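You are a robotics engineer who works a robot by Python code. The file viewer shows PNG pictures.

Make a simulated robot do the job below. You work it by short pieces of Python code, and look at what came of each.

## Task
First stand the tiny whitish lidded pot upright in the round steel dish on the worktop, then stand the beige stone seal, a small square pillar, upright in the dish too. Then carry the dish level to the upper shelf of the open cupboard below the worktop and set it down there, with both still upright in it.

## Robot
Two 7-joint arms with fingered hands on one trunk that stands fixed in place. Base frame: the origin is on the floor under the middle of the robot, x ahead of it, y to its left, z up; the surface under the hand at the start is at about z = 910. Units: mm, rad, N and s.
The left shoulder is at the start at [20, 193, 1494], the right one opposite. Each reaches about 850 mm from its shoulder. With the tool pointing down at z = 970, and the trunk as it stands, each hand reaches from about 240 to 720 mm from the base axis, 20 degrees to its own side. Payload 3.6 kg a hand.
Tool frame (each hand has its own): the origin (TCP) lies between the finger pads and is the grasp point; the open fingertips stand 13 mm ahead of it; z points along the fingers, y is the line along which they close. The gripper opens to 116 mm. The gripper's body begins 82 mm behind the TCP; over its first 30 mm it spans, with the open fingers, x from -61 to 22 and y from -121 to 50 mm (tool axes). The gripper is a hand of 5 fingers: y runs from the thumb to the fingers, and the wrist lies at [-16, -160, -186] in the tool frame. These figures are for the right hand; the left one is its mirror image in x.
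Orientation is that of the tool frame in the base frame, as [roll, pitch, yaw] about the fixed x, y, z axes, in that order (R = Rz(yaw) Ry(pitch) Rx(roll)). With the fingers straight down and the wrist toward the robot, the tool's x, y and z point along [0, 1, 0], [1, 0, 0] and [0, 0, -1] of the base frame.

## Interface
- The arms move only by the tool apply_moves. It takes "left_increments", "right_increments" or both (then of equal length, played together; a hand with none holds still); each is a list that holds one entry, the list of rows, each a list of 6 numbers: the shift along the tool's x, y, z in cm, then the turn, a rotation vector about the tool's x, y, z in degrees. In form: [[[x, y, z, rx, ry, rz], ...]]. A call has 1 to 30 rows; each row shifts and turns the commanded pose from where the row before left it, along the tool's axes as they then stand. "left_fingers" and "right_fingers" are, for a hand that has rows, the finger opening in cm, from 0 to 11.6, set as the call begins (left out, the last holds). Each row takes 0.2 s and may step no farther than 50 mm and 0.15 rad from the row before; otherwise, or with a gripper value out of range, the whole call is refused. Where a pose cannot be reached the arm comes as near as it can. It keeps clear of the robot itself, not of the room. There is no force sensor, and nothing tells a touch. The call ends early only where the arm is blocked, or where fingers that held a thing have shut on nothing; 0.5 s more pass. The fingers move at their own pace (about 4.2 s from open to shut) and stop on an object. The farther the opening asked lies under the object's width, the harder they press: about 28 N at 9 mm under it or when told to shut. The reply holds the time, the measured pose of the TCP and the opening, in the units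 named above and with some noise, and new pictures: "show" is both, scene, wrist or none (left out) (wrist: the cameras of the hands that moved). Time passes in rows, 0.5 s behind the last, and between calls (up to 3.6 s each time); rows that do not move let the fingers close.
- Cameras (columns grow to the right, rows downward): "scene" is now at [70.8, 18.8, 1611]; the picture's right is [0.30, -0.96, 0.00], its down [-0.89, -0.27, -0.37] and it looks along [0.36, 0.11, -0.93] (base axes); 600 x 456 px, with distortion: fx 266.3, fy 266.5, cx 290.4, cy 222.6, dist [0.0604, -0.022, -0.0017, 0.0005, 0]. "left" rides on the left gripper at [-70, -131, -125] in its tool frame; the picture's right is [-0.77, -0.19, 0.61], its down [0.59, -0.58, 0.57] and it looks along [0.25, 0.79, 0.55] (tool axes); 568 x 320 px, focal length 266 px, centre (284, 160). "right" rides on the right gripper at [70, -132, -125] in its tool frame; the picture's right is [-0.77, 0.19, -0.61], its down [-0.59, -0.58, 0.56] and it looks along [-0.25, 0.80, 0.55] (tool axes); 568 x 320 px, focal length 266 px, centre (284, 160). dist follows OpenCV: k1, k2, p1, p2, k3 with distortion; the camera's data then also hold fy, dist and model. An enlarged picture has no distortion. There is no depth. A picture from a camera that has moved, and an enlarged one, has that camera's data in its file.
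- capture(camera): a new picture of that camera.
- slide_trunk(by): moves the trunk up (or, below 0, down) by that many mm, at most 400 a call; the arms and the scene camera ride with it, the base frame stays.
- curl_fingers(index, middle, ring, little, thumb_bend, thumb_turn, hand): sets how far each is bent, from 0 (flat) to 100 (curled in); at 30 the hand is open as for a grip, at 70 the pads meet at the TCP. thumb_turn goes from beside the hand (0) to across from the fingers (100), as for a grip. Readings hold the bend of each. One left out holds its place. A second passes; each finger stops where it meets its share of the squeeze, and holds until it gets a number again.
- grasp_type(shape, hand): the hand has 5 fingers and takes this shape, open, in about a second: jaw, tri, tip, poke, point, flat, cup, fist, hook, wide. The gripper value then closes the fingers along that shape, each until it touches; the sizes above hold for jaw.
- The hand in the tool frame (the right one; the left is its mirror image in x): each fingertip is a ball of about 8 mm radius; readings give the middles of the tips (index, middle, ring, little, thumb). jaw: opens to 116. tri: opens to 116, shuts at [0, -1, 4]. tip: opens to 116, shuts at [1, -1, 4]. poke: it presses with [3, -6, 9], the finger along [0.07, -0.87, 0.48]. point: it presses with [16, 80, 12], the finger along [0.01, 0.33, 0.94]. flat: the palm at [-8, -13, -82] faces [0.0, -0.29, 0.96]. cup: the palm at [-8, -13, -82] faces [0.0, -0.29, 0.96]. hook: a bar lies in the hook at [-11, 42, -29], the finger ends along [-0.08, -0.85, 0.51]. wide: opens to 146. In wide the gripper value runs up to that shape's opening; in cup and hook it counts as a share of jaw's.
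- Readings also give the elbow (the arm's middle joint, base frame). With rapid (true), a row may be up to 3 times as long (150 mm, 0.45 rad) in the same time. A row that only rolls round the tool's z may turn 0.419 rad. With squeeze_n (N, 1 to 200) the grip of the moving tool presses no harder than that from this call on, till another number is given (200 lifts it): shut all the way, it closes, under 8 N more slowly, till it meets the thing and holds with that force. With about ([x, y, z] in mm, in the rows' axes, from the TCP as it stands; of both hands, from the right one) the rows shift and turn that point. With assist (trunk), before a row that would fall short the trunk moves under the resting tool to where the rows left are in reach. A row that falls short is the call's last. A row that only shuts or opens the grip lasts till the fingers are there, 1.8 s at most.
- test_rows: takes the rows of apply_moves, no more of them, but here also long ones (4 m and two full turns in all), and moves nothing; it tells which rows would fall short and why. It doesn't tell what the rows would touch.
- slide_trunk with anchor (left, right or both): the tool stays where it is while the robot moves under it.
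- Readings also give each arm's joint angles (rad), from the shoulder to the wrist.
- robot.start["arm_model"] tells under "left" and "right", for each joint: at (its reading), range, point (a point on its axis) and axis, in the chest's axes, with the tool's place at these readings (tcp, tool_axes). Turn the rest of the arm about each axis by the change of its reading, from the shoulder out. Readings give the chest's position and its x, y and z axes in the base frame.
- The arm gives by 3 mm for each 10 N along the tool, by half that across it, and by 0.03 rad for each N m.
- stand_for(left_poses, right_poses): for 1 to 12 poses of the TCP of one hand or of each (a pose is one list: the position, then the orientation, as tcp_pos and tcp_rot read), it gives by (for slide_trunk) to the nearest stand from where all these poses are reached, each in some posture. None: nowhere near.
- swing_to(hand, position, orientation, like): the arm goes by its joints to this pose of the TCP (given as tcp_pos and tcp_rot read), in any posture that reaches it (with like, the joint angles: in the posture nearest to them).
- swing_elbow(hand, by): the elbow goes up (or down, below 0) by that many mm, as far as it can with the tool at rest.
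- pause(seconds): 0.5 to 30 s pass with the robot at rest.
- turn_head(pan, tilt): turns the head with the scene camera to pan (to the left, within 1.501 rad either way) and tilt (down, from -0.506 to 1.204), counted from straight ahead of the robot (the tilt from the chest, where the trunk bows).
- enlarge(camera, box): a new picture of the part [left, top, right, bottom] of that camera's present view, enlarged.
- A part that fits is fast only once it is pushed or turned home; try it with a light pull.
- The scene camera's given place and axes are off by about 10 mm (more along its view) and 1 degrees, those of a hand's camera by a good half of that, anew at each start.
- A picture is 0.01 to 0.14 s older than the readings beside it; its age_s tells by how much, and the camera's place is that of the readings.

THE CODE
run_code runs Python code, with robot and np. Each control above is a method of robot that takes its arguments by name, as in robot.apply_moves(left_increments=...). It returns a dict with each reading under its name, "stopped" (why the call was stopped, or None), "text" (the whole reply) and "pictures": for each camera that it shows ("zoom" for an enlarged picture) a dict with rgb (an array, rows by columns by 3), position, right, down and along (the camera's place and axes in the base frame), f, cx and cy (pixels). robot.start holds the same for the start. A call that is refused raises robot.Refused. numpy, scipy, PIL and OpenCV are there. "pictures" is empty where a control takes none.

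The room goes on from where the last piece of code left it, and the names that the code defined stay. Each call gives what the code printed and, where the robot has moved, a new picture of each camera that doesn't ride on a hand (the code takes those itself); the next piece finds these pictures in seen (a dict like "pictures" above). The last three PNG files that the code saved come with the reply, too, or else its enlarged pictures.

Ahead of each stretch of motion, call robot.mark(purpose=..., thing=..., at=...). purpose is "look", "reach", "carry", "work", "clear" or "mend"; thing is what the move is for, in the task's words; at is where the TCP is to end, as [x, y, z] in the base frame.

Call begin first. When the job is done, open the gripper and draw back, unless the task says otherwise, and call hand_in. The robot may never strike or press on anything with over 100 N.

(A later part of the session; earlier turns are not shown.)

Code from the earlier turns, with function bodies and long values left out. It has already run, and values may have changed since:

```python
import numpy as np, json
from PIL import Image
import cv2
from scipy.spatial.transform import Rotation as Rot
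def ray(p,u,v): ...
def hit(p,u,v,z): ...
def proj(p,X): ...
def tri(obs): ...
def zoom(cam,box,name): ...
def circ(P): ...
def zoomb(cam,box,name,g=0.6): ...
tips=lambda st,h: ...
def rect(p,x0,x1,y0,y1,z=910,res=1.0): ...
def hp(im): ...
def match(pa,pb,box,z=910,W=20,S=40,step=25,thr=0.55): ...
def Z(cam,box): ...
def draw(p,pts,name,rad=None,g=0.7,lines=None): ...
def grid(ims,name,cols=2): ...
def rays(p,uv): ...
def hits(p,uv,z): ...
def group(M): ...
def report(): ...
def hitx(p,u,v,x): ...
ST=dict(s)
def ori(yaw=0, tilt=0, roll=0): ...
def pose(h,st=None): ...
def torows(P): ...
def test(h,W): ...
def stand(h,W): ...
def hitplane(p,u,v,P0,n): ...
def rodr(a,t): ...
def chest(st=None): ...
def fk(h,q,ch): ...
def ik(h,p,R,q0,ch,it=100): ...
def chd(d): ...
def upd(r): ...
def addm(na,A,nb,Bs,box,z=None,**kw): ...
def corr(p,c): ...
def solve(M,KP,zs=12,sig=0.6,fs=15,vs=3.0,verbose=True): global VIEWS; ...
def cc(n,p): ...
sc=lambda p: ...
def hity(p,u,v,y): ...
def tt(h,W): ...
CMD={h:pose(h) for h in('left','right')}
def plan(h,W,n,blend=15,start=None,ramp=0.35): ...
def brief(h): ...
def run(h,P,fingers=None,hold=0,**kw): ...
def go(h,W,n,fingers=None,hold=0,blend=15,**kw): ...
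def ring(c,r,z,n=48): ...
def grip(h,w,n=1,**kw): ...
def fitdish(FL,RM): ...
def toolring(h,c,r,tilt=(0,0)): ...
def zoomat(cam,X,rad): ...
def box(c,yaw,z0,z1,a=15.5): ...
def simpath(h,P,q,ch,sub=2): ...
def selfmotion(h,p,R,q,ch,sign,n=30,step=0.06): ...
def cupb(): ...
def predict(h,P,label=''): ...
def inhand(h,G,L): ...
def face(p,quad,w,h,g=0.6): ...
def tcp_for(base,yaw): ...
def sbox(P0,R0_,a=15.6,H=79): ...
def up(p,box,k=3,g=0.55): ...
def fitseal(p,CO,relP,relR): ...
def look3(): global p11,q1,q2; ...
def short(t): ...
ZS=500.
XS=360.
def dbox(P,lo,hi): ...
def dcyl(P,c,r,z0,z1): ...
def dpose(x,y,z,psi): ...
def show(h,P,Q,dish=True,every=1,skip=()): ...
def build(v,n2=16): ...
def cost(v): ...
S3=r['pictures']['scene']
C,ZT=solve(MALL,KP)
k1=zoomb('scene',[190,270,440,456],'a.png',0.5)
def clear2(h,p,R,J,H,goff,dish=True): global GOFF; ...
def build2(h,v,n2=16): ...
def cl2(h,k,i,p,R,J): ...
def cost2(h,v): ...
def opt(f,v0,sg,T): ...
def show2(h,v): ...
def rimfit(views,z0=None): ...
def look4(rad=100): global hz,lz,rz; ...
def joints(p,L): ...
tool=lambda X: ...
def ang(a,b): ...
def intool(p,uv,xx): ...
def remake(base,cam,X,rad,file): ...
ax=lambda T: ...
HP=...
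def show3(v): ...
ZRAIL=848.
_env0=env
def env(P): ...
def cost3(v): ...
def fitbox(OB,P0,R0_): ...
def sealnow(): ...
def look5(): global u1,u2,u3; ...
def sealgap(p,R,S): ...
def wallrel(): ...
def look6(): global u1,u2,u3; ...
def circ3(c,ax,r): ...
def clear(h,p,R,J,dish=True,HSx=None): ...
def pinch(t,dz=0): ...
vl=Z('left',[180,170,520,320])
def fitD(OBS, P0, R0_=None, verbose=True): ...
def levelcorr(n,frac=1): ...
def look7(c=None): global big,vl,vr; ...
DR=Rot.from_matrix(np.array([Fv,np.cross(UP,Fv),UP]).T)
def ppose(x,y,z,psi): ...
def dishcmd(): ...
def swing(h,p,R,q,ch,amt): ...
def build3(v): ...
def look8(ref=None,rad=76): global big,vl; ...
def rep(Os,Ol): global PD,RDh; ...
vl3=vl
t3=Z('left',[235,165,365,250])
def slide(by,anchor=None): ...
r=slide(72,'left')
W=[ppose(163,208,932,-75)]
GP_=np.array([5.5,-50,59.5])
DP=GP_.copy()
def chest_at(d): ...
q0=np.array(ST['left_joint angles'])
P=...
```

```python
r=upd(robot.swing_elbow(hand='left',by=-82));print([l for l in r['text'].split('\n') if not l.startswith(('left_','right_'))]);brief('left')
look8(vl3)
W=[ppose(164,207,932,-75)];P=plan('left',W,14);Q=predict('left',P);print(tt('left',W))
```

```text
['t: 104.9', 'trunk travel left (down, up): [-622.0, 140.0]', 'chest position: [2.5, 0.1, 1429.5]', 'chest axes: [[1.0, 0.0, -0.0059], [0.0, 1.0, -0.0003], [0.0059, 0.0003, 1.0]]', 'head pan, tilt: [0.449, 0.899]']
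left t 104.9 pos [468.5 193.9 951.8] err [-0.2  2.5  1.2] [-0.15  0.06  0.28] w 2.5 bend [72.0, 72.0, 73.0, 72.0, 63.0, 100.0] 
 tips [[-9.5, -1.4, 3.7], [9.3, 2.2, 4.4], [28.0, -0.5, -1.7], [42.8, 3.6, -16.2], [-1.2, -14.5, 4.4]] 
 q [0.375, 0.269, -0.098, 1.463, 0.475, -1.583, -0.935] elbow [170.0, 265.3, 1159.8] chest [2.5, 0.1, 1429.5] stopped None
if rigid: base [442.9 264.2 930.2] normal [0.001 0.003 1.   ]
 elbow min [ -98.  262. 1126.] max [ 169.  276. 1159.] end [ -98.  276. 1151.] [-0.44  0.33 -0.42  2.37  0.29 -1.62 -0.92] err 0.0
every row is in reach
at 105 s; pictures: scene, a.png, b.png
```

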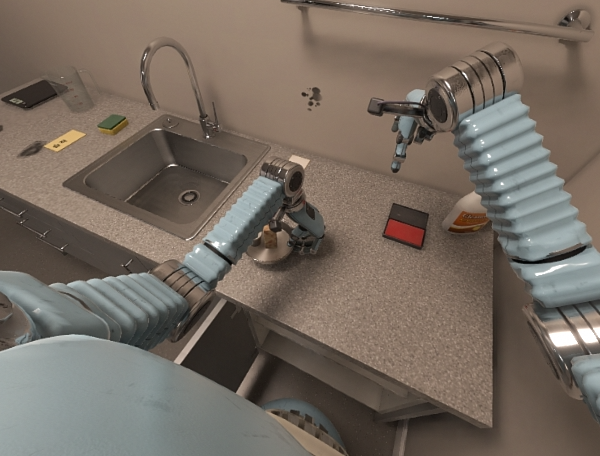

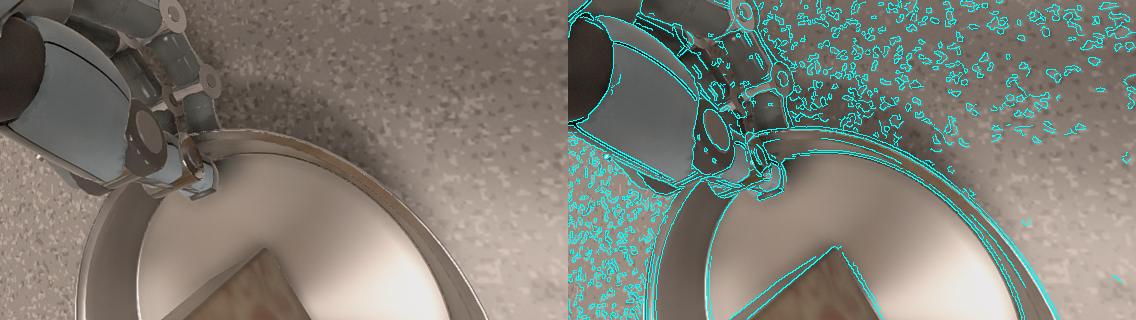

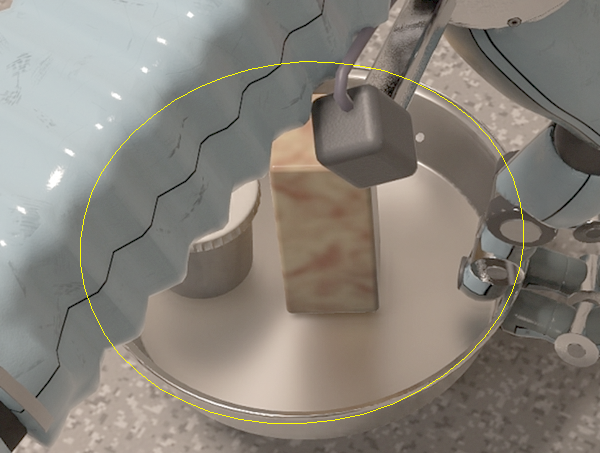

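```python
def build3(v):
    h='left';xs,ys,ps,d1,xa,ya,za,pa,d2,xw,yw,pw,ye,pe=v
    P2=plan(h,[ppose(xs,ys,932,ps)],4,ramp=.05);Q2=simpath(h,P2,np.array(ST['left_joint angles']),chest())
    q=Q2[-1][0];P3=[P2[-1]];Q3=[]
    for k in range(1,5):
        pp=ppose(xs,ys,932+d1*k/4,ps);q,e,J=ik(h,*pp,q,chest_at(d1*k/4));P3.append(pp);Q3.append((q,e,J))
    Pa=plan(h,[ppose(xa,ya,za,pa)],4,start=P3[-1],ramp=.05);Qa=simpath(h,Pa,q,chest_at(d1))
    q=Qa[-1][0];P4=[Pa[-1]];Q4=[]
    for k in range(1,5):
        pp=ppose(xa,ya,za+d2*k/4,pa);q,e,J=ik(h,*pp,q,chest_at(d1+d2*k/4));P4.append(pp);Q4.append((q,e,J))
    P5=plan(h,[ppose(xw,yw,ZS+16,pw),ppose(442,ye,ZS+13,pe)],7,start=P4[-1],ramp=.05)+[ppose(442,ye,ZS-3,pe)];Q5=simpath(h,P5,q,chest_at(d1+d2))
    return [(P2,Q2),(P3,Q3),(Pa,Qa),(P4,Q4),(P5,Q5)]
V6=opt(cost3,[160,200,-68,-200,165,190,710,-40,-150,285,160,-35,150,-30],[4,5,5,12,6,8,12,8,12,10,10,8,15,10],70);show3(V6)
```

```text
2719.5935441372285 [ 151.  206.  -76. -215.  167.  207.  716.  -54. -146.  263.  176.  -62.  126.  -85.] [0.9 0.7 0.5 0.7 0.4 0.4 0.3 0.2 0.9 1.6 1.6 0.6 2.4 0.9]
0 [374. 249. 930.] el [ 105.  267. 1136.] [ 0.17  0.27 -0.15  1.77  0.46 -1.66 -0.92] 0 [('dish-lpan', 57), ('dish-rail', 57), ('hand-rail', 58)]
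0 [297. 234. 931.] el [  33.  270. 1126.] [-0.05  0.27 -0.22  2.04  0.43 -1.7  -0.91] 0 [('dish-rail', 58), ('hand-rail', 59), ('dish-lpan', 59)]
0 [220. 220. 931.] el [ -42.  273. 1133.] [-0.27  0.29 -0.32  2.25  0.37 -1.68 -0.92] 0 [('dish-top', 68), ('dish-door', 69), ('hand-top', 77)]
0 [151. 206. 932.] el [-112.  276. 1157.] [-0.49  0.34 -0.43  2.4   0.27 -1.61 -0.94] 0 [('dish-door', 80), ('hand-body', 91), ('dish-body', 98)]
1 [151. 206. 878.] el [-112.  276. 1104.] [-0.49  0.34 -0.43  2.4   0.27 -1.6  -0.94] 0 [('dish-door', 49), ('dish-top', 53), ('hand-top', 53)]
1 [151. 206. 824.] el [-112.  276. 1052.] [-0.49  0.34 -0.43  2.41  0.27 -1.6  -0.94] 0 [('dish-door', 39), ('hand-top', 51), ('dish-top', 53)]
1 [151. 206. 771.] el [-112.  277. 1000.] [-0.49  0.34 -0.43  2.42  0.26 -1.59 -0.94] 0 [('dish-door', 39), ('hand-top', 53), ('hand-body', 53)]
1 [151. 206. 717.] el [-112.  277.  949.] [-0.5   0.34 -0.43  2.43  0.25 -1.58 -0.94] 0 [('elbow-door', 35), ('dish-door', 39), ('hand-body', 47)]
2 [155. 207. 716.] el [-109.  267.  944.] [-0.49  0.3  -0.4   2.41  0.23 -1.59 -0.89] 0 [('elbow-door', 38), ('dish-door', 38), ('hand-body', 45)]
2 [159. 208. 716.] el [-104.  256.  939.] [-0.47  0.26 -0.37  2.4   0.21 -1.6  -0.84] 0 [('dish-door', 37), ('elbow-door', 42), ('hand-body', 44)]
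2 [163. 207. 716.] el [-99. 244. 934.] [-0.45  0.22 -0.34  2.38  0.19 -1.61 -0.78] 0 [('dish-door', 37), ('hand-top', 37), ('hand-body', 44)]
2 [167. 207. 716.] el [-93. 234. 930.] [-0.44  0.18 -0.32  2.36  0.16 -1.61 -0.73] 0 [('hand-top', 31), ('dish-door', 37), ('hand-body', 46)]
3 [167. 207. 679.] el [-93. 234. 895.] [-0.44  0.18 -0.32  2.37  0.16 -1.61 -0.73] 0 [('hand-body', 36), ('dish-door', 37), ('hand-top', 40)]
3 [167. 207. 642.] el [-93. 235. 860.] [-0.44  0.18 -0.32  2.38  0.15 -1.6  -0.73] 0 [('hand-body', 36), ('elbow-door', 37), ('dish-door', 37)]
3 [167. 207. 606.] el [-94. 235. 826.] [-0.45  0.18 -0.32  2.39  0.15 -1.59 -0.73] 0 [('hand-body', 36), ('elbow-door', 37), ('dish-door', 37)]
3 [167. 207. 569.] el [-94. 235. 792.] [-0.45  0.19 -0.32  2.4   0.14 -1.58 -0.73] 0 [('hand-body', 36), ('elbow-door', 37), ('dish-door', 37)]
4 [198. 197. 552.] el [-63. 233. 778.] [-0.35  0.17 -0.33  2.29  0.15 -1.58 -0.75] 0 [('dish-body', 33), ('elbow-door', 36), ('wrist-top', 39)]
4 [235. 185. 531.] el [-27. 229. 765.] [-0.23  0.15 -0.34  2.15  0.17 -1.55 -0.78] 0 [('dish-body', 32), ('wrist-top', 35), ('elbow-door', 37)]
4 [275. 173. 517.] el [ 12. 225. 757.] [-0.11  0.14 -0.35  2.01  0.19 -1.53 -0.82] 0 [('elbow-door', 37), ('wrist-rail', 41), ('elbow-body', 42)]
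4 [319. 161. 515.] el [ 55. 222. 754.] [ 0.02  0.13 -0.35  1.89  0.24 -1.55 -0.87] 0 [('wrist-rail', 23), ('fore-rail', 28), ('elbow-door', 36)]
4 [362. 149. 514.] el [ 97. 218. 756.] [ 0.15  0.12 -0.35  1.76  0.29 -1.54 -0.94] 0 [('wrist-rail', 21), ('fore-rail', 26), ('elbow-door', 37)]
4 [406. 137. 514.] el [139. 211. 763.] [ 0.28  0.11 -0.35  1.62  0.34 -1.53 -1.01] 0 [('wrist-rail', 22), ('fore-rail', 27), ('elbow-door', 40)]
4 [442. 126. 513.] el [172. 204. 773.] [ 0.39  0.1  -0.35  1.48  0.38 -1.5  -1.08] 0 [('wrist-rail', 22), ('fore-rail', 26), ('elbow-door', 45)]
4 [442. 126. 497.] el [172. 202. 773.] [ 0.39  0.1  -0.36  1.42  0.38 -1.45 -1.1 ] 0 [('fore-rail', 37), ('wrist-rail', 38), ('elbow-door', 46)]
at 105 s; pictures: none, as the robot has not moved
```

```python
P=plan('left',[ppose(153,204,932,-75)],16,ramp=.45);Q=predict('left',P)
r=run('left',P)
def look9(ref=None):
    global vl,LF
    pl,Rl=pose('left');c=pl+Rl.apply(DP);Rd_=Rl*DR
    vl=Z('left',[180,170,520,320]);LF=robot.capture(camera='left')['pictures']['left']
    b=cv2.cvtColor((ref or vl3)['rgb'],cv2.COLOR_RGB2GRAY)
    eb=cv2.Canny(cv2.GaussianBlur((255*(b/255.)**.5).astype(np.uint8),(0,0),0.8),35,70)>0
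    im=(255*(vl['rgb']/255.)**.55).astype(np.uint8);im2=im.copy();im2[eb]=[0,255,255]
    Image.fromarray(np.hstack([im,im2])).save('a.png')
    seg=lambda a,b:np.linspace(a,b,30)
    q=corr(LF,C['left']);LL=[seg([279,-250,913],[279,300,913]),seg([XS,-263,ZS],[XS,309,ZS]),seg([279,-250,873],[279,300,873])]
    LL=[l[(l-q['position'])@q['along']>30] for l in LL];LL=[l for l in LL if len(l)>1]
    draw(q,[],'b.png',g=0.55,lines=LL)
    print('if rigid: base',np.round(c,1),'normal',np.round(Rd_.apply([0,0,1]),3))
    J=fk('left',np.array(ST['left_joint angles']),chest())[2]
    print([(n,round(x)) for x,n in sorted([(x,n) for n,x in clear2('left',pl,Rl,J,HP,GP_).items()])[:6]])
look9()
```

```text
elbow min [-108.  262. 1126.] max [ 169.  275. 1159.] end [-108.  275. 1155.] [-0.48  0.33 -0.44  2.39  0.27 -1.61 -0.92] err 0.0
["left joints allow a turn about the tool's z of: [3.665, -0.349]"]
left t 109.2 pos [162.5 130.9 954.4] err [0.8 1.3 0.9] [0.07 0.25 0.46] w 4.5 bend [72.0, 72.0, 73.0, 72.0, 63.0, 100.0] 
 tips [[-8.0, -0.2, 4.3], [10.4, 1.5, 3.7], [27.1, -1.9, -2.1], [42.8, 3.6, -16.2], [-2.2, -15.4, 3.8]] 
 q [-0.475, 0.328, -0.433, 2.391, 0.267, -1.614, -0.911] elbow [-110.4, 274.4, 1152.4] chest [2.0, 0.0, 1430.0] stopped None
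if rigid: base [153.1 205.2 933. ] normal [ 0.004 -0.001  1.   ]
[('dish-top', 62), ('hand-top', 77), ('dish-door', 81), ('hand-body', 96), ('dish-body', 99), ('dish-rail', 136)]
at 109 s; pictures: scene, a.png, b.png
```

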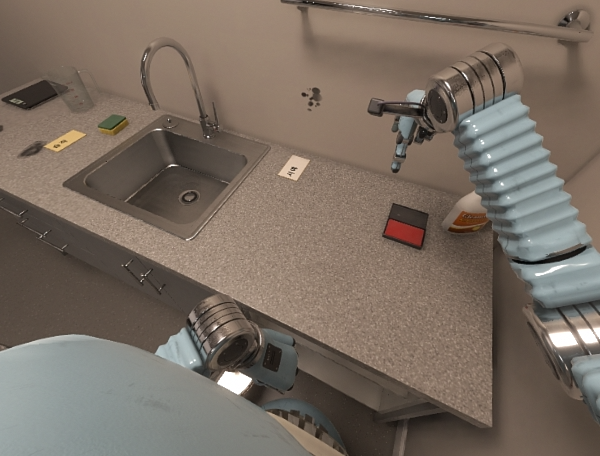

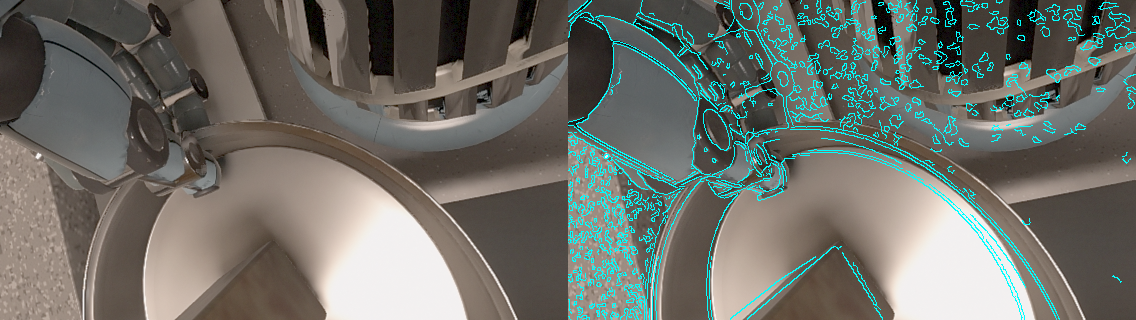

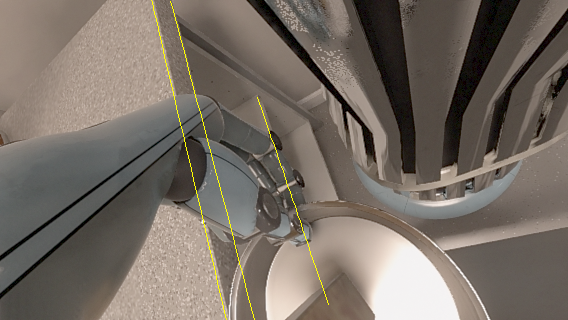

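```python
def upz(p,name,k=2,g=0.55):
    im=(255*(p['rgb']/255.)**g).astype(np.uint8);Image.fromarray(cv2.resize(im,None,fx=k,fy=k,interpolation=cv2.INTER_CUBIC)).save(name)
upz(vl,'a.png');upz(vl3,'b.png')
t3b=Z('left',[235,165,365,250]);sb_=Z('scene',[195,345,295,421])
grid([draw(t3,[],None,g=0.55),draw(t3b,[],None,g=0.55),draw(sb_,[],None,g=0.7).crop((0,60,568,380))],'c.png')
```

```text
at 109 s; pictures: a.png, b.png, c.png
```

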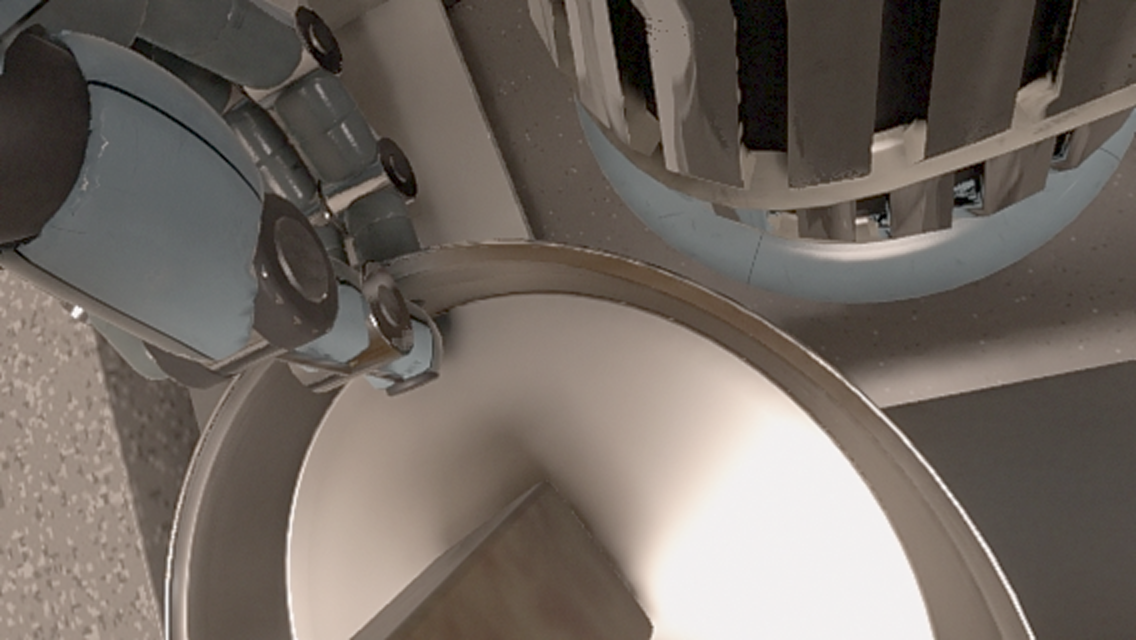

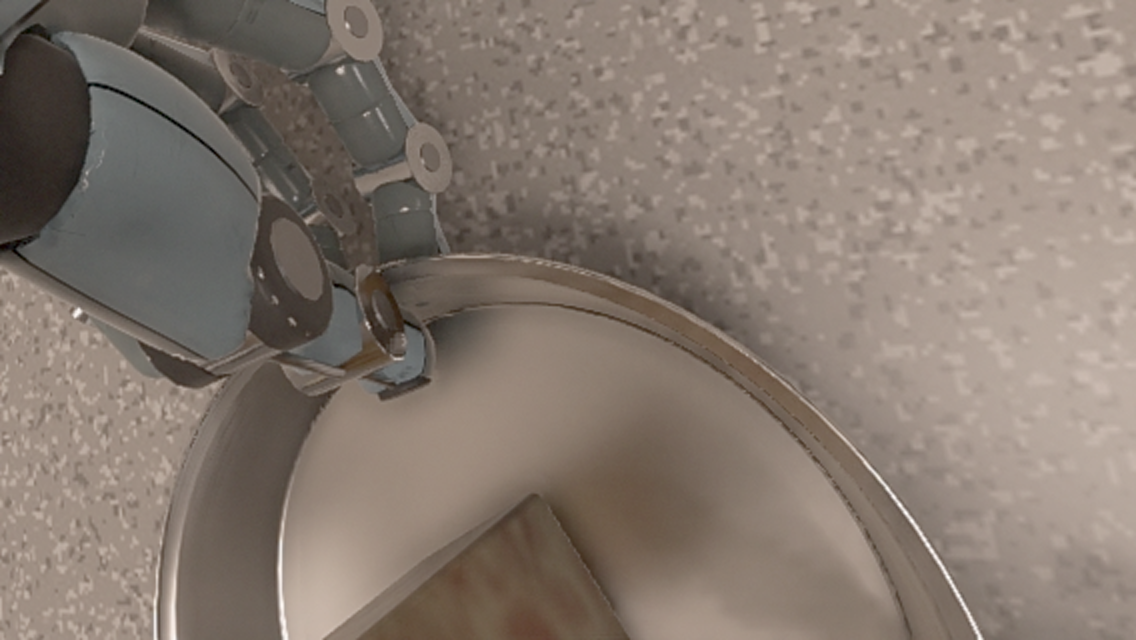

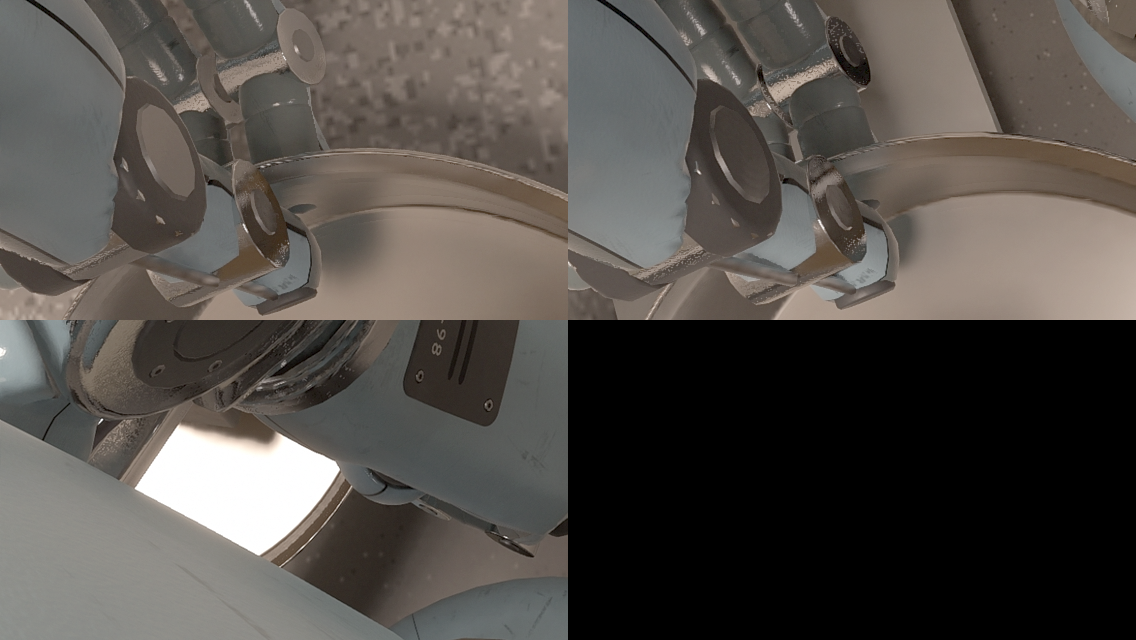

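```python
h2_=lambda L:[(a/2-.25,b/2-.25) for a,b in L]
Ol=[(corr(vl,C['left']),'rim',h2_([(520,239),(440,244),(640,259),(750,306),(880,406),(970,522),(1030,632),(163,620),(172,520),(198,440),(230,385)])),(corr(vl,C['left']),'floor',h2_([(540,293),(640,308),(760,374),(850,472),(905,560),(930,630),(286,570),(298,470),(325,412)]))]
rep([],Ol)
v3=dict(vl);v3['rgb']=vl3['rgb']
rep([],[(corr(v3,C['left']),'rim',h2_([(480,252),(600,274),(720,326),(830,420),(920,530),(980,632),(155,620),(165,520),(190,440),(225,385)])),(corr(v3,C['left']),'floor',h2_([(520,302),(620,318),(740,379),(830,472),(880,560),(907,630),(278,570),(291,475),(320,412)]))])
# silhouette of the column in the hand camera: radius and height of the tangent point about the axis (-15,0)
q=corr(LF,C['left'])
for uv in [(237,0),(280,47),(322,92),(330,120),(355,165),(375,198),(440,217),(500,192),(520,165),(420,190),(500,165),(565,128)]:
    o,d=ray(q,*uv);t=-((o[:2]-[-15,0])@d[:2])/(d[:2]@d[:2]);X=o+t*d;print(uv,'r',round(np.linalg.norm(X[:2]-[-15,0])),np.round(X))
```

```text
base [148.5 203.6 933. ] normal [-0.02  -0.011  1.   ] tilt 1.3 toward -153 rms 0.35 sd [0.4 0.4 0.9 0.8 0.7]
   tips r,h [[72.0, 18.0], [73.6, 18.5], [77.7, 26.0], [94.9, 35.5], [59.1, 27.1]] in tool [  0.6 -49.7  58.9] [ 0.049 -0.549 -0.835]
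base [150.8 204.  934.4] normal [ 0.052 -0.003  0.999] tilt 3.0 toward -3 rms 0.41 sd [0.5 0.4 1.1 0.8 0.6]
   tips r,h [[72.3, 16.4], [73.0, 18.2], [76.1, 26.8], [92.5, 37.5], [59.2, 25.7]] in tool [  3.1 -50.3  57.9] [ 0.12  -0.539 -0.834]
(237, 0) r 131 [ 110.   40. 1039.]
(280, 47) r 132 [111.  41. 997.]
(322, 92) r 133 [111.  42. 921.]
(330, 120) r 146 [116.  63. 908.]
(355, 165) r 167 [109. 111. 925.]
(375, 198) r 169 [  36.  161. 1404.]
(440, 217) r 120 [ 102.   26. 2679.]
(500, 192) r 169 [ 37. 161. 930.]
(520, 165) r 151 [-10. 151. 812.]
(420, 190) r 95 [   80.     3. -6288.]
(500, 165) r 145 [-21. 144. 705.]
(565, 128) r 138 [-30. 137. 867.]
at 109 s; pictures: none, as the robot has not moved
```

```python
print(np.round(q['position']),[np.round(ray(q,*uv)[1],2) for uv in [(237,0),(322,92),(565,128),(420,0),(565,0)]])
cz=Z('left',[200,0,568,225]);upz(cz,'a.png');upz(LF,'b.png')
qq=corr(cz,C['left'])
def vis(l,q): return l[(l-q['position'])@q['along']>25]
LL=[vis(ring([0,0],r_,z_,96)[:40],qq) for r_,z_ in((70,1000),(70,900),(100,850),(100,700),(140,600),(230,100))]
im=draw(qq,[],None,g=0.55,lines=LL);im.resize((1136,640)).save('c.png')
```

```text
[  75.  149. 1129.] [array([ 0.24, -0.75, -0.62]), array([ 0.15, -0.45, -0.88]), array([-0.37, -0.04, -0.93]), array([-0.23, -0.52, -0.82]), array([-0.47, -0.32, -0.82])]
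at 109 s; pictures: a.png, b.png, c.png
```

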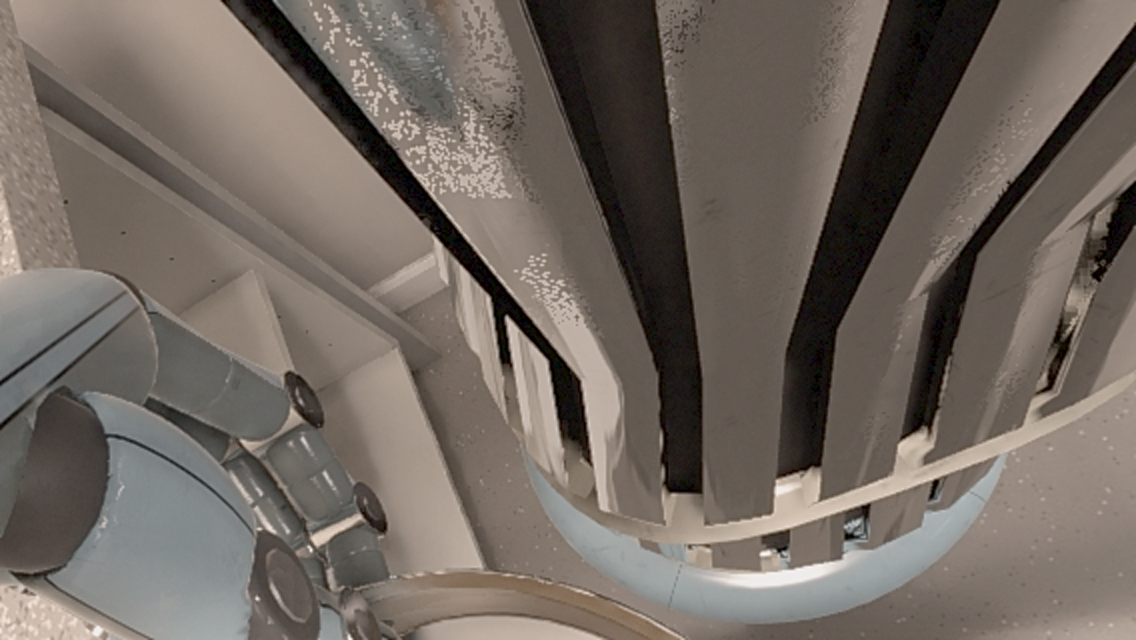

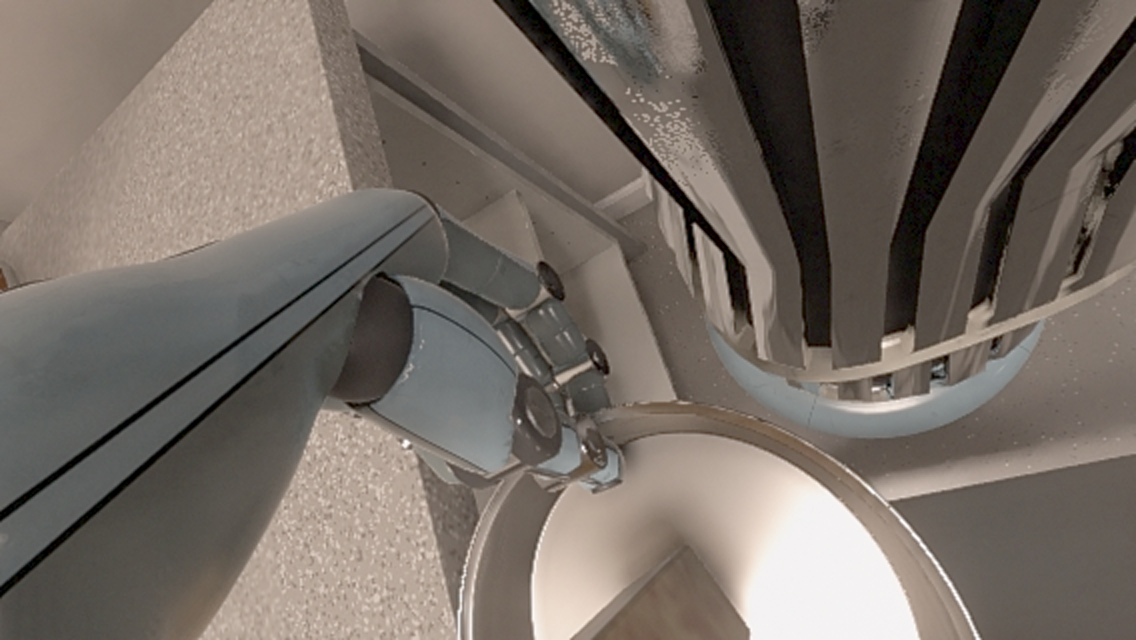

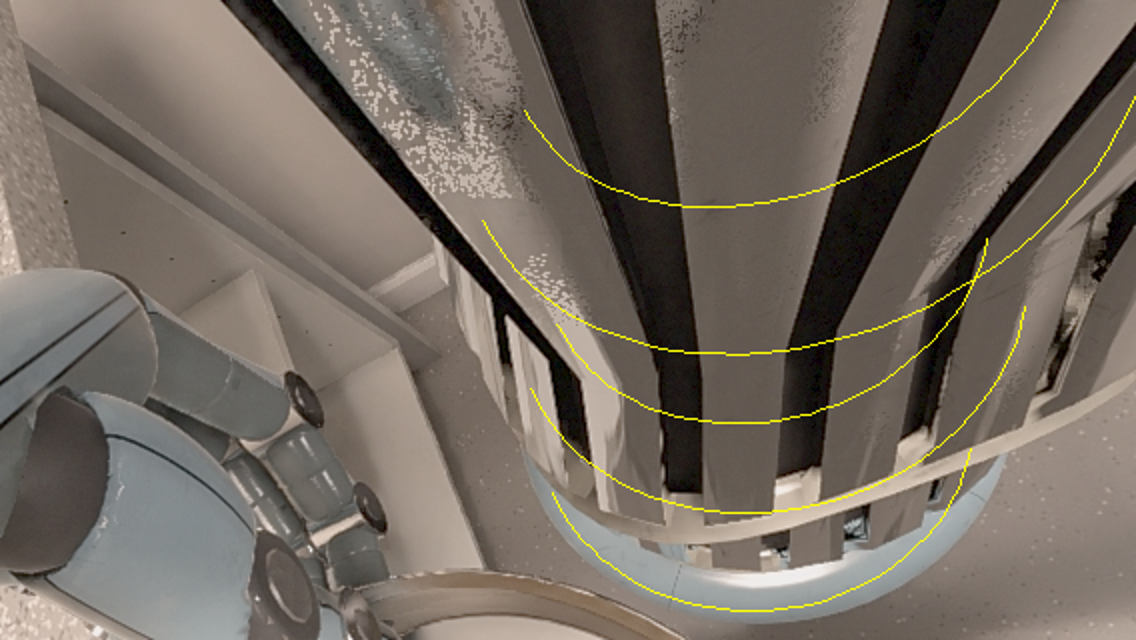

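```python
for nm,pts in (('hoop',[(567,137),(520,160),(470,181),(420,192),(385,185),(362,171)]),('hoop2',[(400,194),(430,201),(460,197),(490,186),(510,170)]),('base',[(356,168),(380,201),(440,219),(490,203),(520,165)])):
    for z in (950,900,850,800,700,600,500,400,200,100):
        c_,r_,e_=circ([hit(q,*t,z) for t in pts])
        if np.linalg.norm(c_)<70:print(nm,z,c_,r_)
S3c=sc(S3)
for nm,pts in (('hoopS',[(165,352),(215,344),(270,362),(320,395),(360,430)]),('baseS',[(150,340),(220,312),(290,330),(350,385),(385,450)]),('cream',[(178,365),(230,392),(290,425),(335,452)])):
    for z in (900,800,700,600,500,400,200,100):
        print(nm,z,np.round([np.linalg.norm(hit(sc(k1),*t,z)[:2]) for t in pts]))
```

```text
hoop 900 [32.8 54.1] 99.0
hoop 850 [23.5 33.4] 120.6
hoop 800 [14.2 12.7] 142.2
hoop 700 [ -4.5 -28.6] 185.4
hoop2 700 [24.6 54.3] 113.3
hoop2 600 [12.7 32.3] 139.7
hoop2 500 [ 0.9 10.3] 166.1
hoop2 400 [-11.  -11.7] 192.5
hoop2 200 [-34.7 -55.7] 245.3
base 500 [23.6 52. ] 156.4
base 400 [15.4 36.7] 181.3
base 200 [-1.1  5.9] 231.0
base 100 [-9.3 -9.4] 255.9
hoopS 900 [145. 145. 140. 136. 136.]
hoopS 800 [154. 152. 146. 142. 145.]
hoopS 700 [163. 160. 152. 149. 154.]
hoopS 600 [172. 167. 158. 157. 165.]
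hoopS 500 [182. 174. 164. 164. 176.]
hoopS 400 [191. 182. 170. 172. 187.]
hoopS 200 [211. 196. 182. 188. 211.]
hoopS 100 [222. 204. 188. 196. 223.]
baseS 900 [155. 164. 161. 151. 140.]
baseS 800 [166. 174. 171. 161. 151.]
baseS 700 [177. 185. 181. 172. 163.]
baseS 600 [189. 195. 192. 184. 177.]
baseS 500 [200. 206. 202. 195. 190.]
baseS 400 [213. 217. 212. 207. 205.]
baseS 200 [237. 238. 233. 231. 234.]
baseS 100 [250. 249. 243. 244. 250.]
cream 900 [136. 119. 113. 116.]
cream 800 [143. 121. 114. 121.]
cream 700 [149. 124. 116. 127.]
cream 600 [157. 126. 119. 134.]
cream 500 [164. 128. 121. 141.]
cream 400 [171. 130. 124. 149.]
cream 200 [187. 135. 130. 165.]
cream 100 [195. 137. 134. 174.]
at 109 s; pictures: none, as the robot has not moved
```

```python
import inspect
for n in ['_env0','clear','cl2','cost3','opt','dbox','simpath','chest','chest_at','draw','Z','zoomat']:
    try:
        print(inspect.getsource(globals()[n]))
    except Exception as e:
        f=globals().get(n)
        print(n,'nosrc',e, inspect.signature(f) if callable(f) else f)
print(V6)
look9()
S=robot.capture(camera='scene')['pictures']['scene'];Image.fromarray(S['rgb']).resize((1200,912)).save('c.png')
```

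```text
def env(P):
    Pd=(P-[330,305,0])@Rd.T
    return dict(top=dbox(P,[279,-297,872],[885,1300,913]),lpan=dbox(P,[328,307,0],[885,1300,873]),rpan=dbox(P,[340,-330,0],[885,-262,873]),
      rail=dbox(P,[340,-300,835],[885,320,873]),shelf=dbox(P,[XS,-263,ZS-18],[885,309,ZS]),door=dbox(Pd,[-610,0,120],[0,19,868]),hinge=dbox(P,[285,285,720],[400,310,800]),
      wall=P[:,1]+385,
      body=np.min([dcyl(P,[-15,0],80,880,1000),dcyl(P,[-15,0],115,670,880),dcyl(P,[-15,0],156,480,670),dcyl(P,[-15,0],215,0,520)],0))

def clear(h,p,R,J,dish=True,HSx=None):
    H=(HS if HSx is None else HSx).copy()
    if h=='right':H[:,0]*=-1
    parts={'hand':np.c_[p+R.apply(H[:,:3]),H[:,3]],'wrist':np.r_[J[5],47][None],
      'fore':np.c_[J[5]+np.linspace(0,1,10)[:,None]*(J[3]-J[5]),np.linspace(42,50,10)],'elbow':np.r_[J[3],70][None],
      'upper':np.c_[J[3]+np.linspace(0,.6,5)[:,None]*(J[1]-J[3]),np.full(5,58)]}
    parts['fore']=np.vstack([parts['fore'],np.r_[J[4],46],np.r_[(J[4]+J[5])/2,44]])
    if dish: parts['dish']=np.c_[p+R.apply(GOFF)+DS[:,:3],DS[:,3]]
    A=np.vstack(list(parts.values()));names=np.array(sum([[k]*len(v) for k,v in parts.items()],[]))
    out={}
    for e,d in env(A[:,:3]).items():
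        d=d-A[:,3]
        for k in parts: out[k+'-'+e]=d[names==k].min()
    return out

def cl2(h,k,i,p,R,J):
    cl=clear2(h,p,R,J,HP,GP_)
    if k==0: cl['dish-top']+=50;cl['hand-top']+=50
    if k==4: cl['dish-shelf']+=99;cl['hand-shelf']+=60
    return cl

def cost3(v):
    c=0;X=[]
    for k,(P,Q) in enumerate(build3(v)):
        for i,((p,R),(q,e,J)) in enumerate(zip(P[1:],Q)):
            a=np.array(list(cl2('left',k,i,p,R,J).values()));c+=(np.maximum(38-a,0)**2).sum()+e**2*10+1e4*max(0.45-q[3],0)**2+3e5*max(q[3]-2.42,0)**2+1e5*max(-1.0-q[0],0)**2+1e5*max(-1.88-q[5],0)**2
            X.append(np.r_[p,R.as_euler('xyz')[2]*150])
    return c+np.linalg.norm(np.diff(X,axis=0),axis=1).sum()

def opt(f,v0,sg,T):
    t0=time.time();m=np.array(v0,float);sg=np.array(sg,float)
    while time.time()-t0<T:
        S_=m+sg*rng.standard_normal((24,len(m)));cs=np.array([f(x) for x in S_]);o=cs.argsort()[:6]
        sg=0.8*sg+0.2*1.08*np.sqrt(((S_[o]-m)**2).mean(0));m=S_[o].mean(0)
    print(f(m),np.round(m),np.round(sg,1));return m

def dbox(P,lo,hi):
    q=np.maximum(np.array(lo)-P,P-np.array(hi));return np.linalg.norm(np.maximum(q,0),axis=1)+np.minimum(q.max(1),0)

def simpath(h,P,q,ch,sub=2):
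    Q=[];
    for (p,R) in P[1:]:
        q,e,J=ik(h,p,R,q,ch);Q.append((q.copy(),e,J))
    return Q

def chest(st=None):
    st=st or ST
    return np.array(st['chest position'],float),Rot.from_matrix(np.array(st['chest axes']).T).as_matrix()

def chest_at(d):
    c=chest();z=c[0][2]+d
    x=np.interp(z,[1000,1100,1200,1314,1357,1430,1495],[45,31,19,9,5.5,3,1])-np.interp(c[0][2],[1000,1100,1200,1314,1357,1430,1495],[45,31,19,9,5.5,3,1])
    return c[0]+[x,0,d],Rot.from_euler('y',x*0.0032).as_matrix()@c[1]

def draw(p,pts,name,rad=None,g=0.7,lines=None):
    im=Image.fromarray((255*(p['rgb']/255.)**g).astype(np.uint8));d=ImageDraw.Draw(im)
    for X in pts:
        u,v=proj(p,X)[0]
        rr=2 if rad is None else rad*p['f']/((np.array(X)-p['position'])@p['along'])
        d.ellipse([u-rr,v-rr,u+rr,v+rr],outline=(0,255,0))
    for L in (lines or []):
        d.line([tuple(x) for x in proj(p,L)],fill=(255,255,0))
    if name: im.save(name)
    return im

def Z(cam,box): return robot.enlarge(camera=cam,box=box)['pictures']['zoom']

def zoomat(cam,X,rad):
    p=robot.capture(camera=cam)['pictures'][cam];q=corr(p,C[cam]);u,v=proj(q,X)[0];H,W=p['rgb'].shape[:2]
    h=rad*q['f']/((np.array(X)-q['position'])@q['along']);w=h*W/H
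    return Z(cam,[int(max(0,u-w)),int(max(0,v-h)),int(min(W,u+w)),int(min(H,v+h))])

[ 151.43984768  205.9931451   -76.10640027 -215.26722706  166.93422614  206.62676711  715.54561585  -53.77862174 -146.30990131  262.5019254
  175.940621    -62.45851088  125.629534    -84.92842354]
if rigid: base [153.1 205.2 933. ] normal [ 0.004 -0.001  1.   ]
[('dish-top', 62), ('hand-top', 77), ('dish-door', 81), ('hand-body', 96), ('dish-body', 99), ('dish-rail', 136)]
at 109 s; pictures: a.png, b.png, c.png
```

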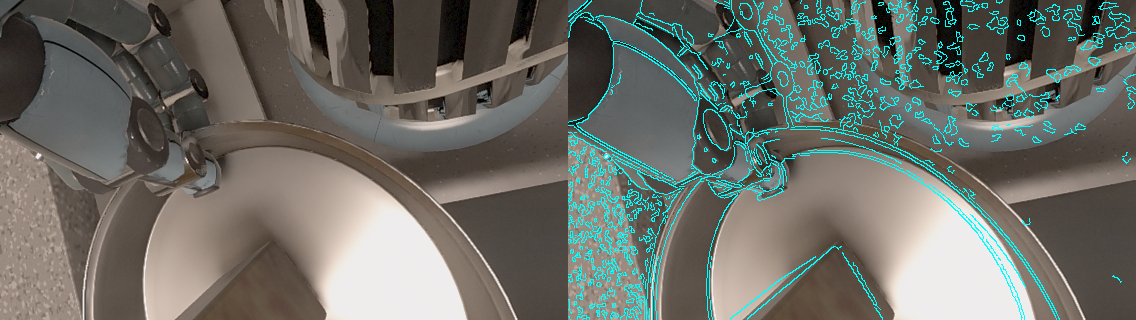

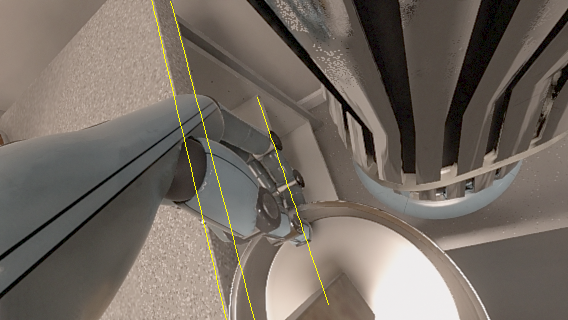

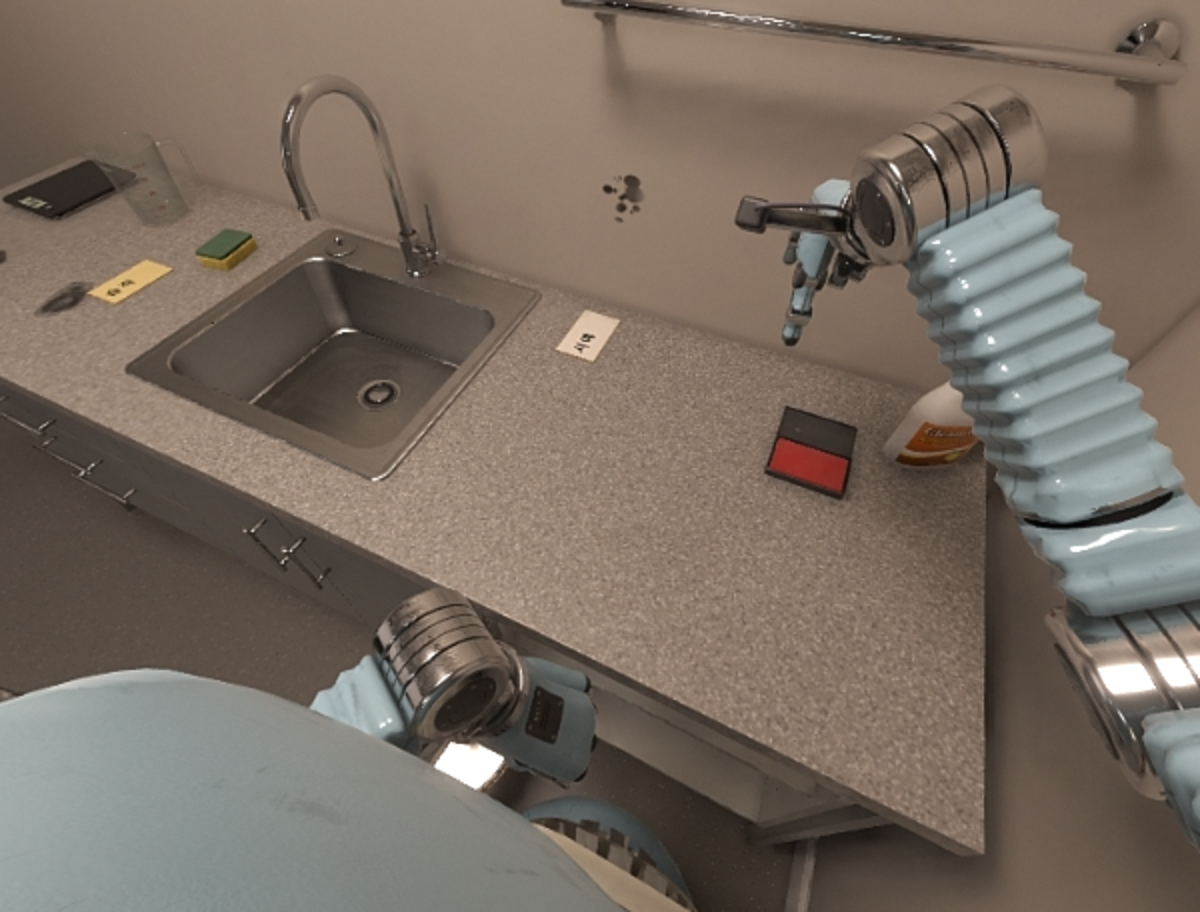

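```python
def env(P):
    d=_env0(P);d['rail']=dbox(P,[342,-300,ZRAIL],[885,320,873])
    rr=np.interp(P[:,2],[0,200,460,770,850,1000,1001],[235,235,175,155,120,120,0])
    d['skirt']=np.hypot(P[:,0]-5,P[:,1])-rr
    return d
V7=V6.copy();V7[:3]=[153,204,-75]
show3(V7)
```

```text
0 [153. 204. 932.] el [-109.  275. 1155.] [-0.48  0.33 -0.44  2.39  0.27 -1.61 -0.92] 0 [('hand-skirt', 38), ('dish-skirt', 58), ('dish-door', 81)]
0 [153. 204. 932.] el [-109.  275. 1155.] [-0.48  0.33 -0.44  2.39  0.27 -1.61 -0.92] 0 [('hand-skirt', 38), ('dish-skirt', 58), ('dish-door', 81)]
0 [153. 204. 932.] el [-109.  275. 1155.] [-0.48  0.33 -0.44  2.39  0.27 -1.61 -0.92] 0 [('hand-skirt', 38), ('dish-skirt', 58), ('dish-door', 81)]
0 [153. 204. 932.] el [-109.  275. 1155.] [-0.48  0.33 -0.44  2.39  0.27 -1.61 -0.92] 0 [('hand-skirt', 38), ('dish-skirt', 58), ('dish-door', 81)]
1 [153. 204. 878.] el [-109.  275. 1102.] [-0.48  0.33 -0.44  2.39  0.26 -1.6  -0.92] 0 [('hand-skirt', 33), ('hand-top', 49), ('dish-door', 50)]
1 [153. 204. 824.] el [-109.  275. 1050.] [-0.48  0.33 -0.44  2.4   0.26 -1.6  -0.92] 0 [('hand-skirt', 33), ('dish-door', 41), ('hand-top', 47)]
1 [153. 204. 771.] el [-109.  276.  999.] [-0.48  0.34 -0.44  2.41  0.25 -1.59 -0.92] 0 [('hand-skirt', 18), ('dish-skirt', 31), ('dish-door', 41)]
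1 [153. 204. 717.] el [-109.  276.  947.] [-0.48  0.34 -0.44  2.42  0.25 -1.58 -0.92] 0 [('hand-skirt', 1), ('dish-skirt', 22), ('elbow-door', 34)]
2 [156. 206. 716.] el [-106.  267.  943.] [-0.48  0.3  -0.41  2.41  0.23 -1.59 -0.87] 0 [('hand-skirt', 16), ('dish-skirt', 25), ('elbow-door', 37)]
2 [160. 207. 716.] el [-102.  257.  938.] [-0.46  0.26 -0.38  2.39  0.21 -1.6  -0.82] 0 [('hand-skirt', 17), ('dish-skirt', 28), ('dish-door', 38)]
2 [163. 207. 716.] el [-97. 246. 934.] [-0.45  0.23 -0.35  2.38  0.19 -1.6  -0.77] 0 [('hand-skirt', 16), ('dish-skirt', 30), ('hand-top', 37)]
2 [167. 207. 716.] el [-92. 237. 930.] [-0.43  0.19 -0.32  2.36  0.16 -1.61 -0.72] 0 [('hand-skirt', 18), ('hand-top', 31), ('dish-skirt', 32)]
3 [167. 207. 679.] el [-92. 237. 895.] [-0.44  0.19 -0.32  2.37  0.16 -1.6  -0.72] 0 [('hand-skirt', 18), ('dish-skirt', 30), ('hand-body', 36)]
3 [167. 207. 642.] el [-93. 237. 861.] [-0.44  0.19 -0.32  2.38  0.16 -1.6  -0.72] 0 [('hand-skirt', 15), ('dish-skirt', 28), ('elbow-door', 34)]
3 [167. 207. 606.] el [-93. 238. 826.] [-0.44  0.19 -0.32  2.39  0.15 -1.59 -0.72] 0 [('hand-skirt', -1), ('dish-skirt', 25), ('upper-skirt', 33)]
3 [167. 207. 569.] el [-93. 238. 792.] [-0.44  0.2  -0.32  2.4   0.15 -1.58 -0.72] 0 [('hand-skirt', -17), ('fore-skirt', 20), ('dish-skirt', 23)]
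4 [198. 197. 552.] el [-63. 235. 778.] [-0.34  0.18 -0.34  2.29  0.16 -1.57 -0.74] 0 [('hand-skirt', -5), ('fore-skirt', 10), ('elbow-skirt', 23)]
4 [235. 185. 531.] el [-26. 232. 766.] [-0.23  0.16 -0.35  2.15  0.17 -1.55 -0.77] 0 [('elbow-skirt', 8), ('fore-skirt', 9), ('hand-skirt', 14)]
4 [275. 173. 517.] el [ 13. 228. 758.] [-0.1   0.14 -0.35  2.01  0.2  -1.53 -0.81] 0 [('elbow-skirt', 2), ('fore-skirt', 13), ('upper-skirt', 14)]
4 [319. 161. 515.] el [ 56. 224. 755.] [ 0.03  0.14 -0.36  1.89  0.24 -1.54 -0.87] 0 [('elbow-skirt', 4), ('upper-skirt', 16), ('fore-skirt', 22)]
4 [362. 149. 514.] el [ 98. 220. 757.] [ 0.16  0.13 -0.36  1.76  0.29 -1.54 -0.93] 0 [('elbow-skirt', 13), ('wrist-rail', 21), ('upper-skirt', 25)]
4 [406. 137. 514.] el [139. 213. 764.] [ 0.29  0.12 -0.36  1.61  0.34 -1.52 -1.01] 0 [('wrist-rail', 22), ('elbow-skirt', 26), ('fore-rail', 27)]
4 [442. 126. 513.] el [173. 205. 774.] [ 0.39  0.11 -0.36  1.47  0.39 -1.5  -1.08] 0 [('wrist-rail', 22), ('fore-rail', 26), ('elbow-skirt', 42)]
4 [442. 126. 497.] el [172. 203. 774.] [ 0.39  0.1  -0.36  1.42  0.38 -1.45 -1.09] 0 [('fore-rail', 37), ('wrist-rail', 38), ('elbow-skirt', 40)]
at 109 s; pictures: none, as the robot has not moved
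```

```python
print(np.round(HP))
for (x,y,z,ps) in [(153,204,717,-75),(167,207,569,-54)]:
    p,R=ppose(x,y,z,ps);X=p+R.apply(HP[:,:3]);d=env(X)['skirt']-HP[:,3]
    o=d.argsort()[:6]
    for i in o: print(i,np.round(HP[i]),np.round(X[i]),round(d[i]))
    print()
q=corr(LF,C['left']);print(q['position'])
zz=Z('left',[290,0,568,240]);qq=corr(zz,C['left'])
th=np.linspace(0,2*np.pi,200)
def hoop(cx,cy,r,z): return np.c_[cx+r*np.cos(th),cy+r*np.sin(th),np.full(200,z)]
LL=[hoop(7,0,153,770),hoop(5,0,173,480),hoop(5,0,235,200)]
LL=[l[(l-qq['position'])@qq['along']>30] for l in LL]
im=draw(qq,[],None,g=0.55,lines=LL);im2=draw(qq,[],None,g=0.55)
Image.fromarray(np.hstack([np.array(im),np.array(im2)])).resize((2*2*im.size[0],2*im.size[1]),Image.LANCZOS).save('a.png')
```

```text
[[  16. -120. -149.   44.]
 [  16.  -70. -115.   38.]
 [  16.  -20.  -98.   33.]
 [  42.  -10.  -92.   24.]
 [  -8.   10.  -91.   18.]
 [ -73. -139. -131.   26.]
 [ -35. -128. -140.   18.]
 [ -12.   40.  -42.   14.]
 [  10.   42.  -42.   14.]
 [  30.   40.  -44.   14.]
 [  48.   34.  -54.   13.]
 [ -10.   28.   -9.   12.]
 [  10.   30.   -9.   12.]
 [  29.   28.  -13.   12.]
 [  45.   11.  -17.   10.]
 [   0.  -21.  -52.   19.]
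 [   0.  -35.  -85.   22.]]
7 [-12.  40. -42.  14.] [161.  72. 750.] 1
11 [-10.  28.  -9.  12.] [159. 100. 730.] 14
4 [ -8.  10. -91.  18.] [161.  70. 808.] 15
5 [ -73. -139. -131.   26.] [ 68. 154. 918.] 20
8 [ 10.  42. -42.  14.] [183.  75. 751.] 23
15 [  0. -21. -52.  19.] [160. 118. 793.] 31

5 [ -73. -139. -131.   26.] [105. 130. 770.] -17
6 [ -35. -128. -140.   18.] [145. 138. 775.] 26
0 [  16. -120. -149.   44.] [194. 156. 782.] 51
1 [  16.  -70. -115.   38.] [210. 140. 726.] 52
16 [  0. -35. -85.  22.] [206. 122. 680.] 52
4 [ -8.  10. -91.  18.] [223.  84. 660.] 53

[  75.49885823  148.7281382  1129.04194151]
at 109 s; pictures: none, as the robot has not moved
```

```python
print(im.size)
Image.fromarray(np.hstack([np.array(im),np.array(im2)])).save('b.png')
```

```text
(568, 320)
at 109 s; pictures: b.png
```

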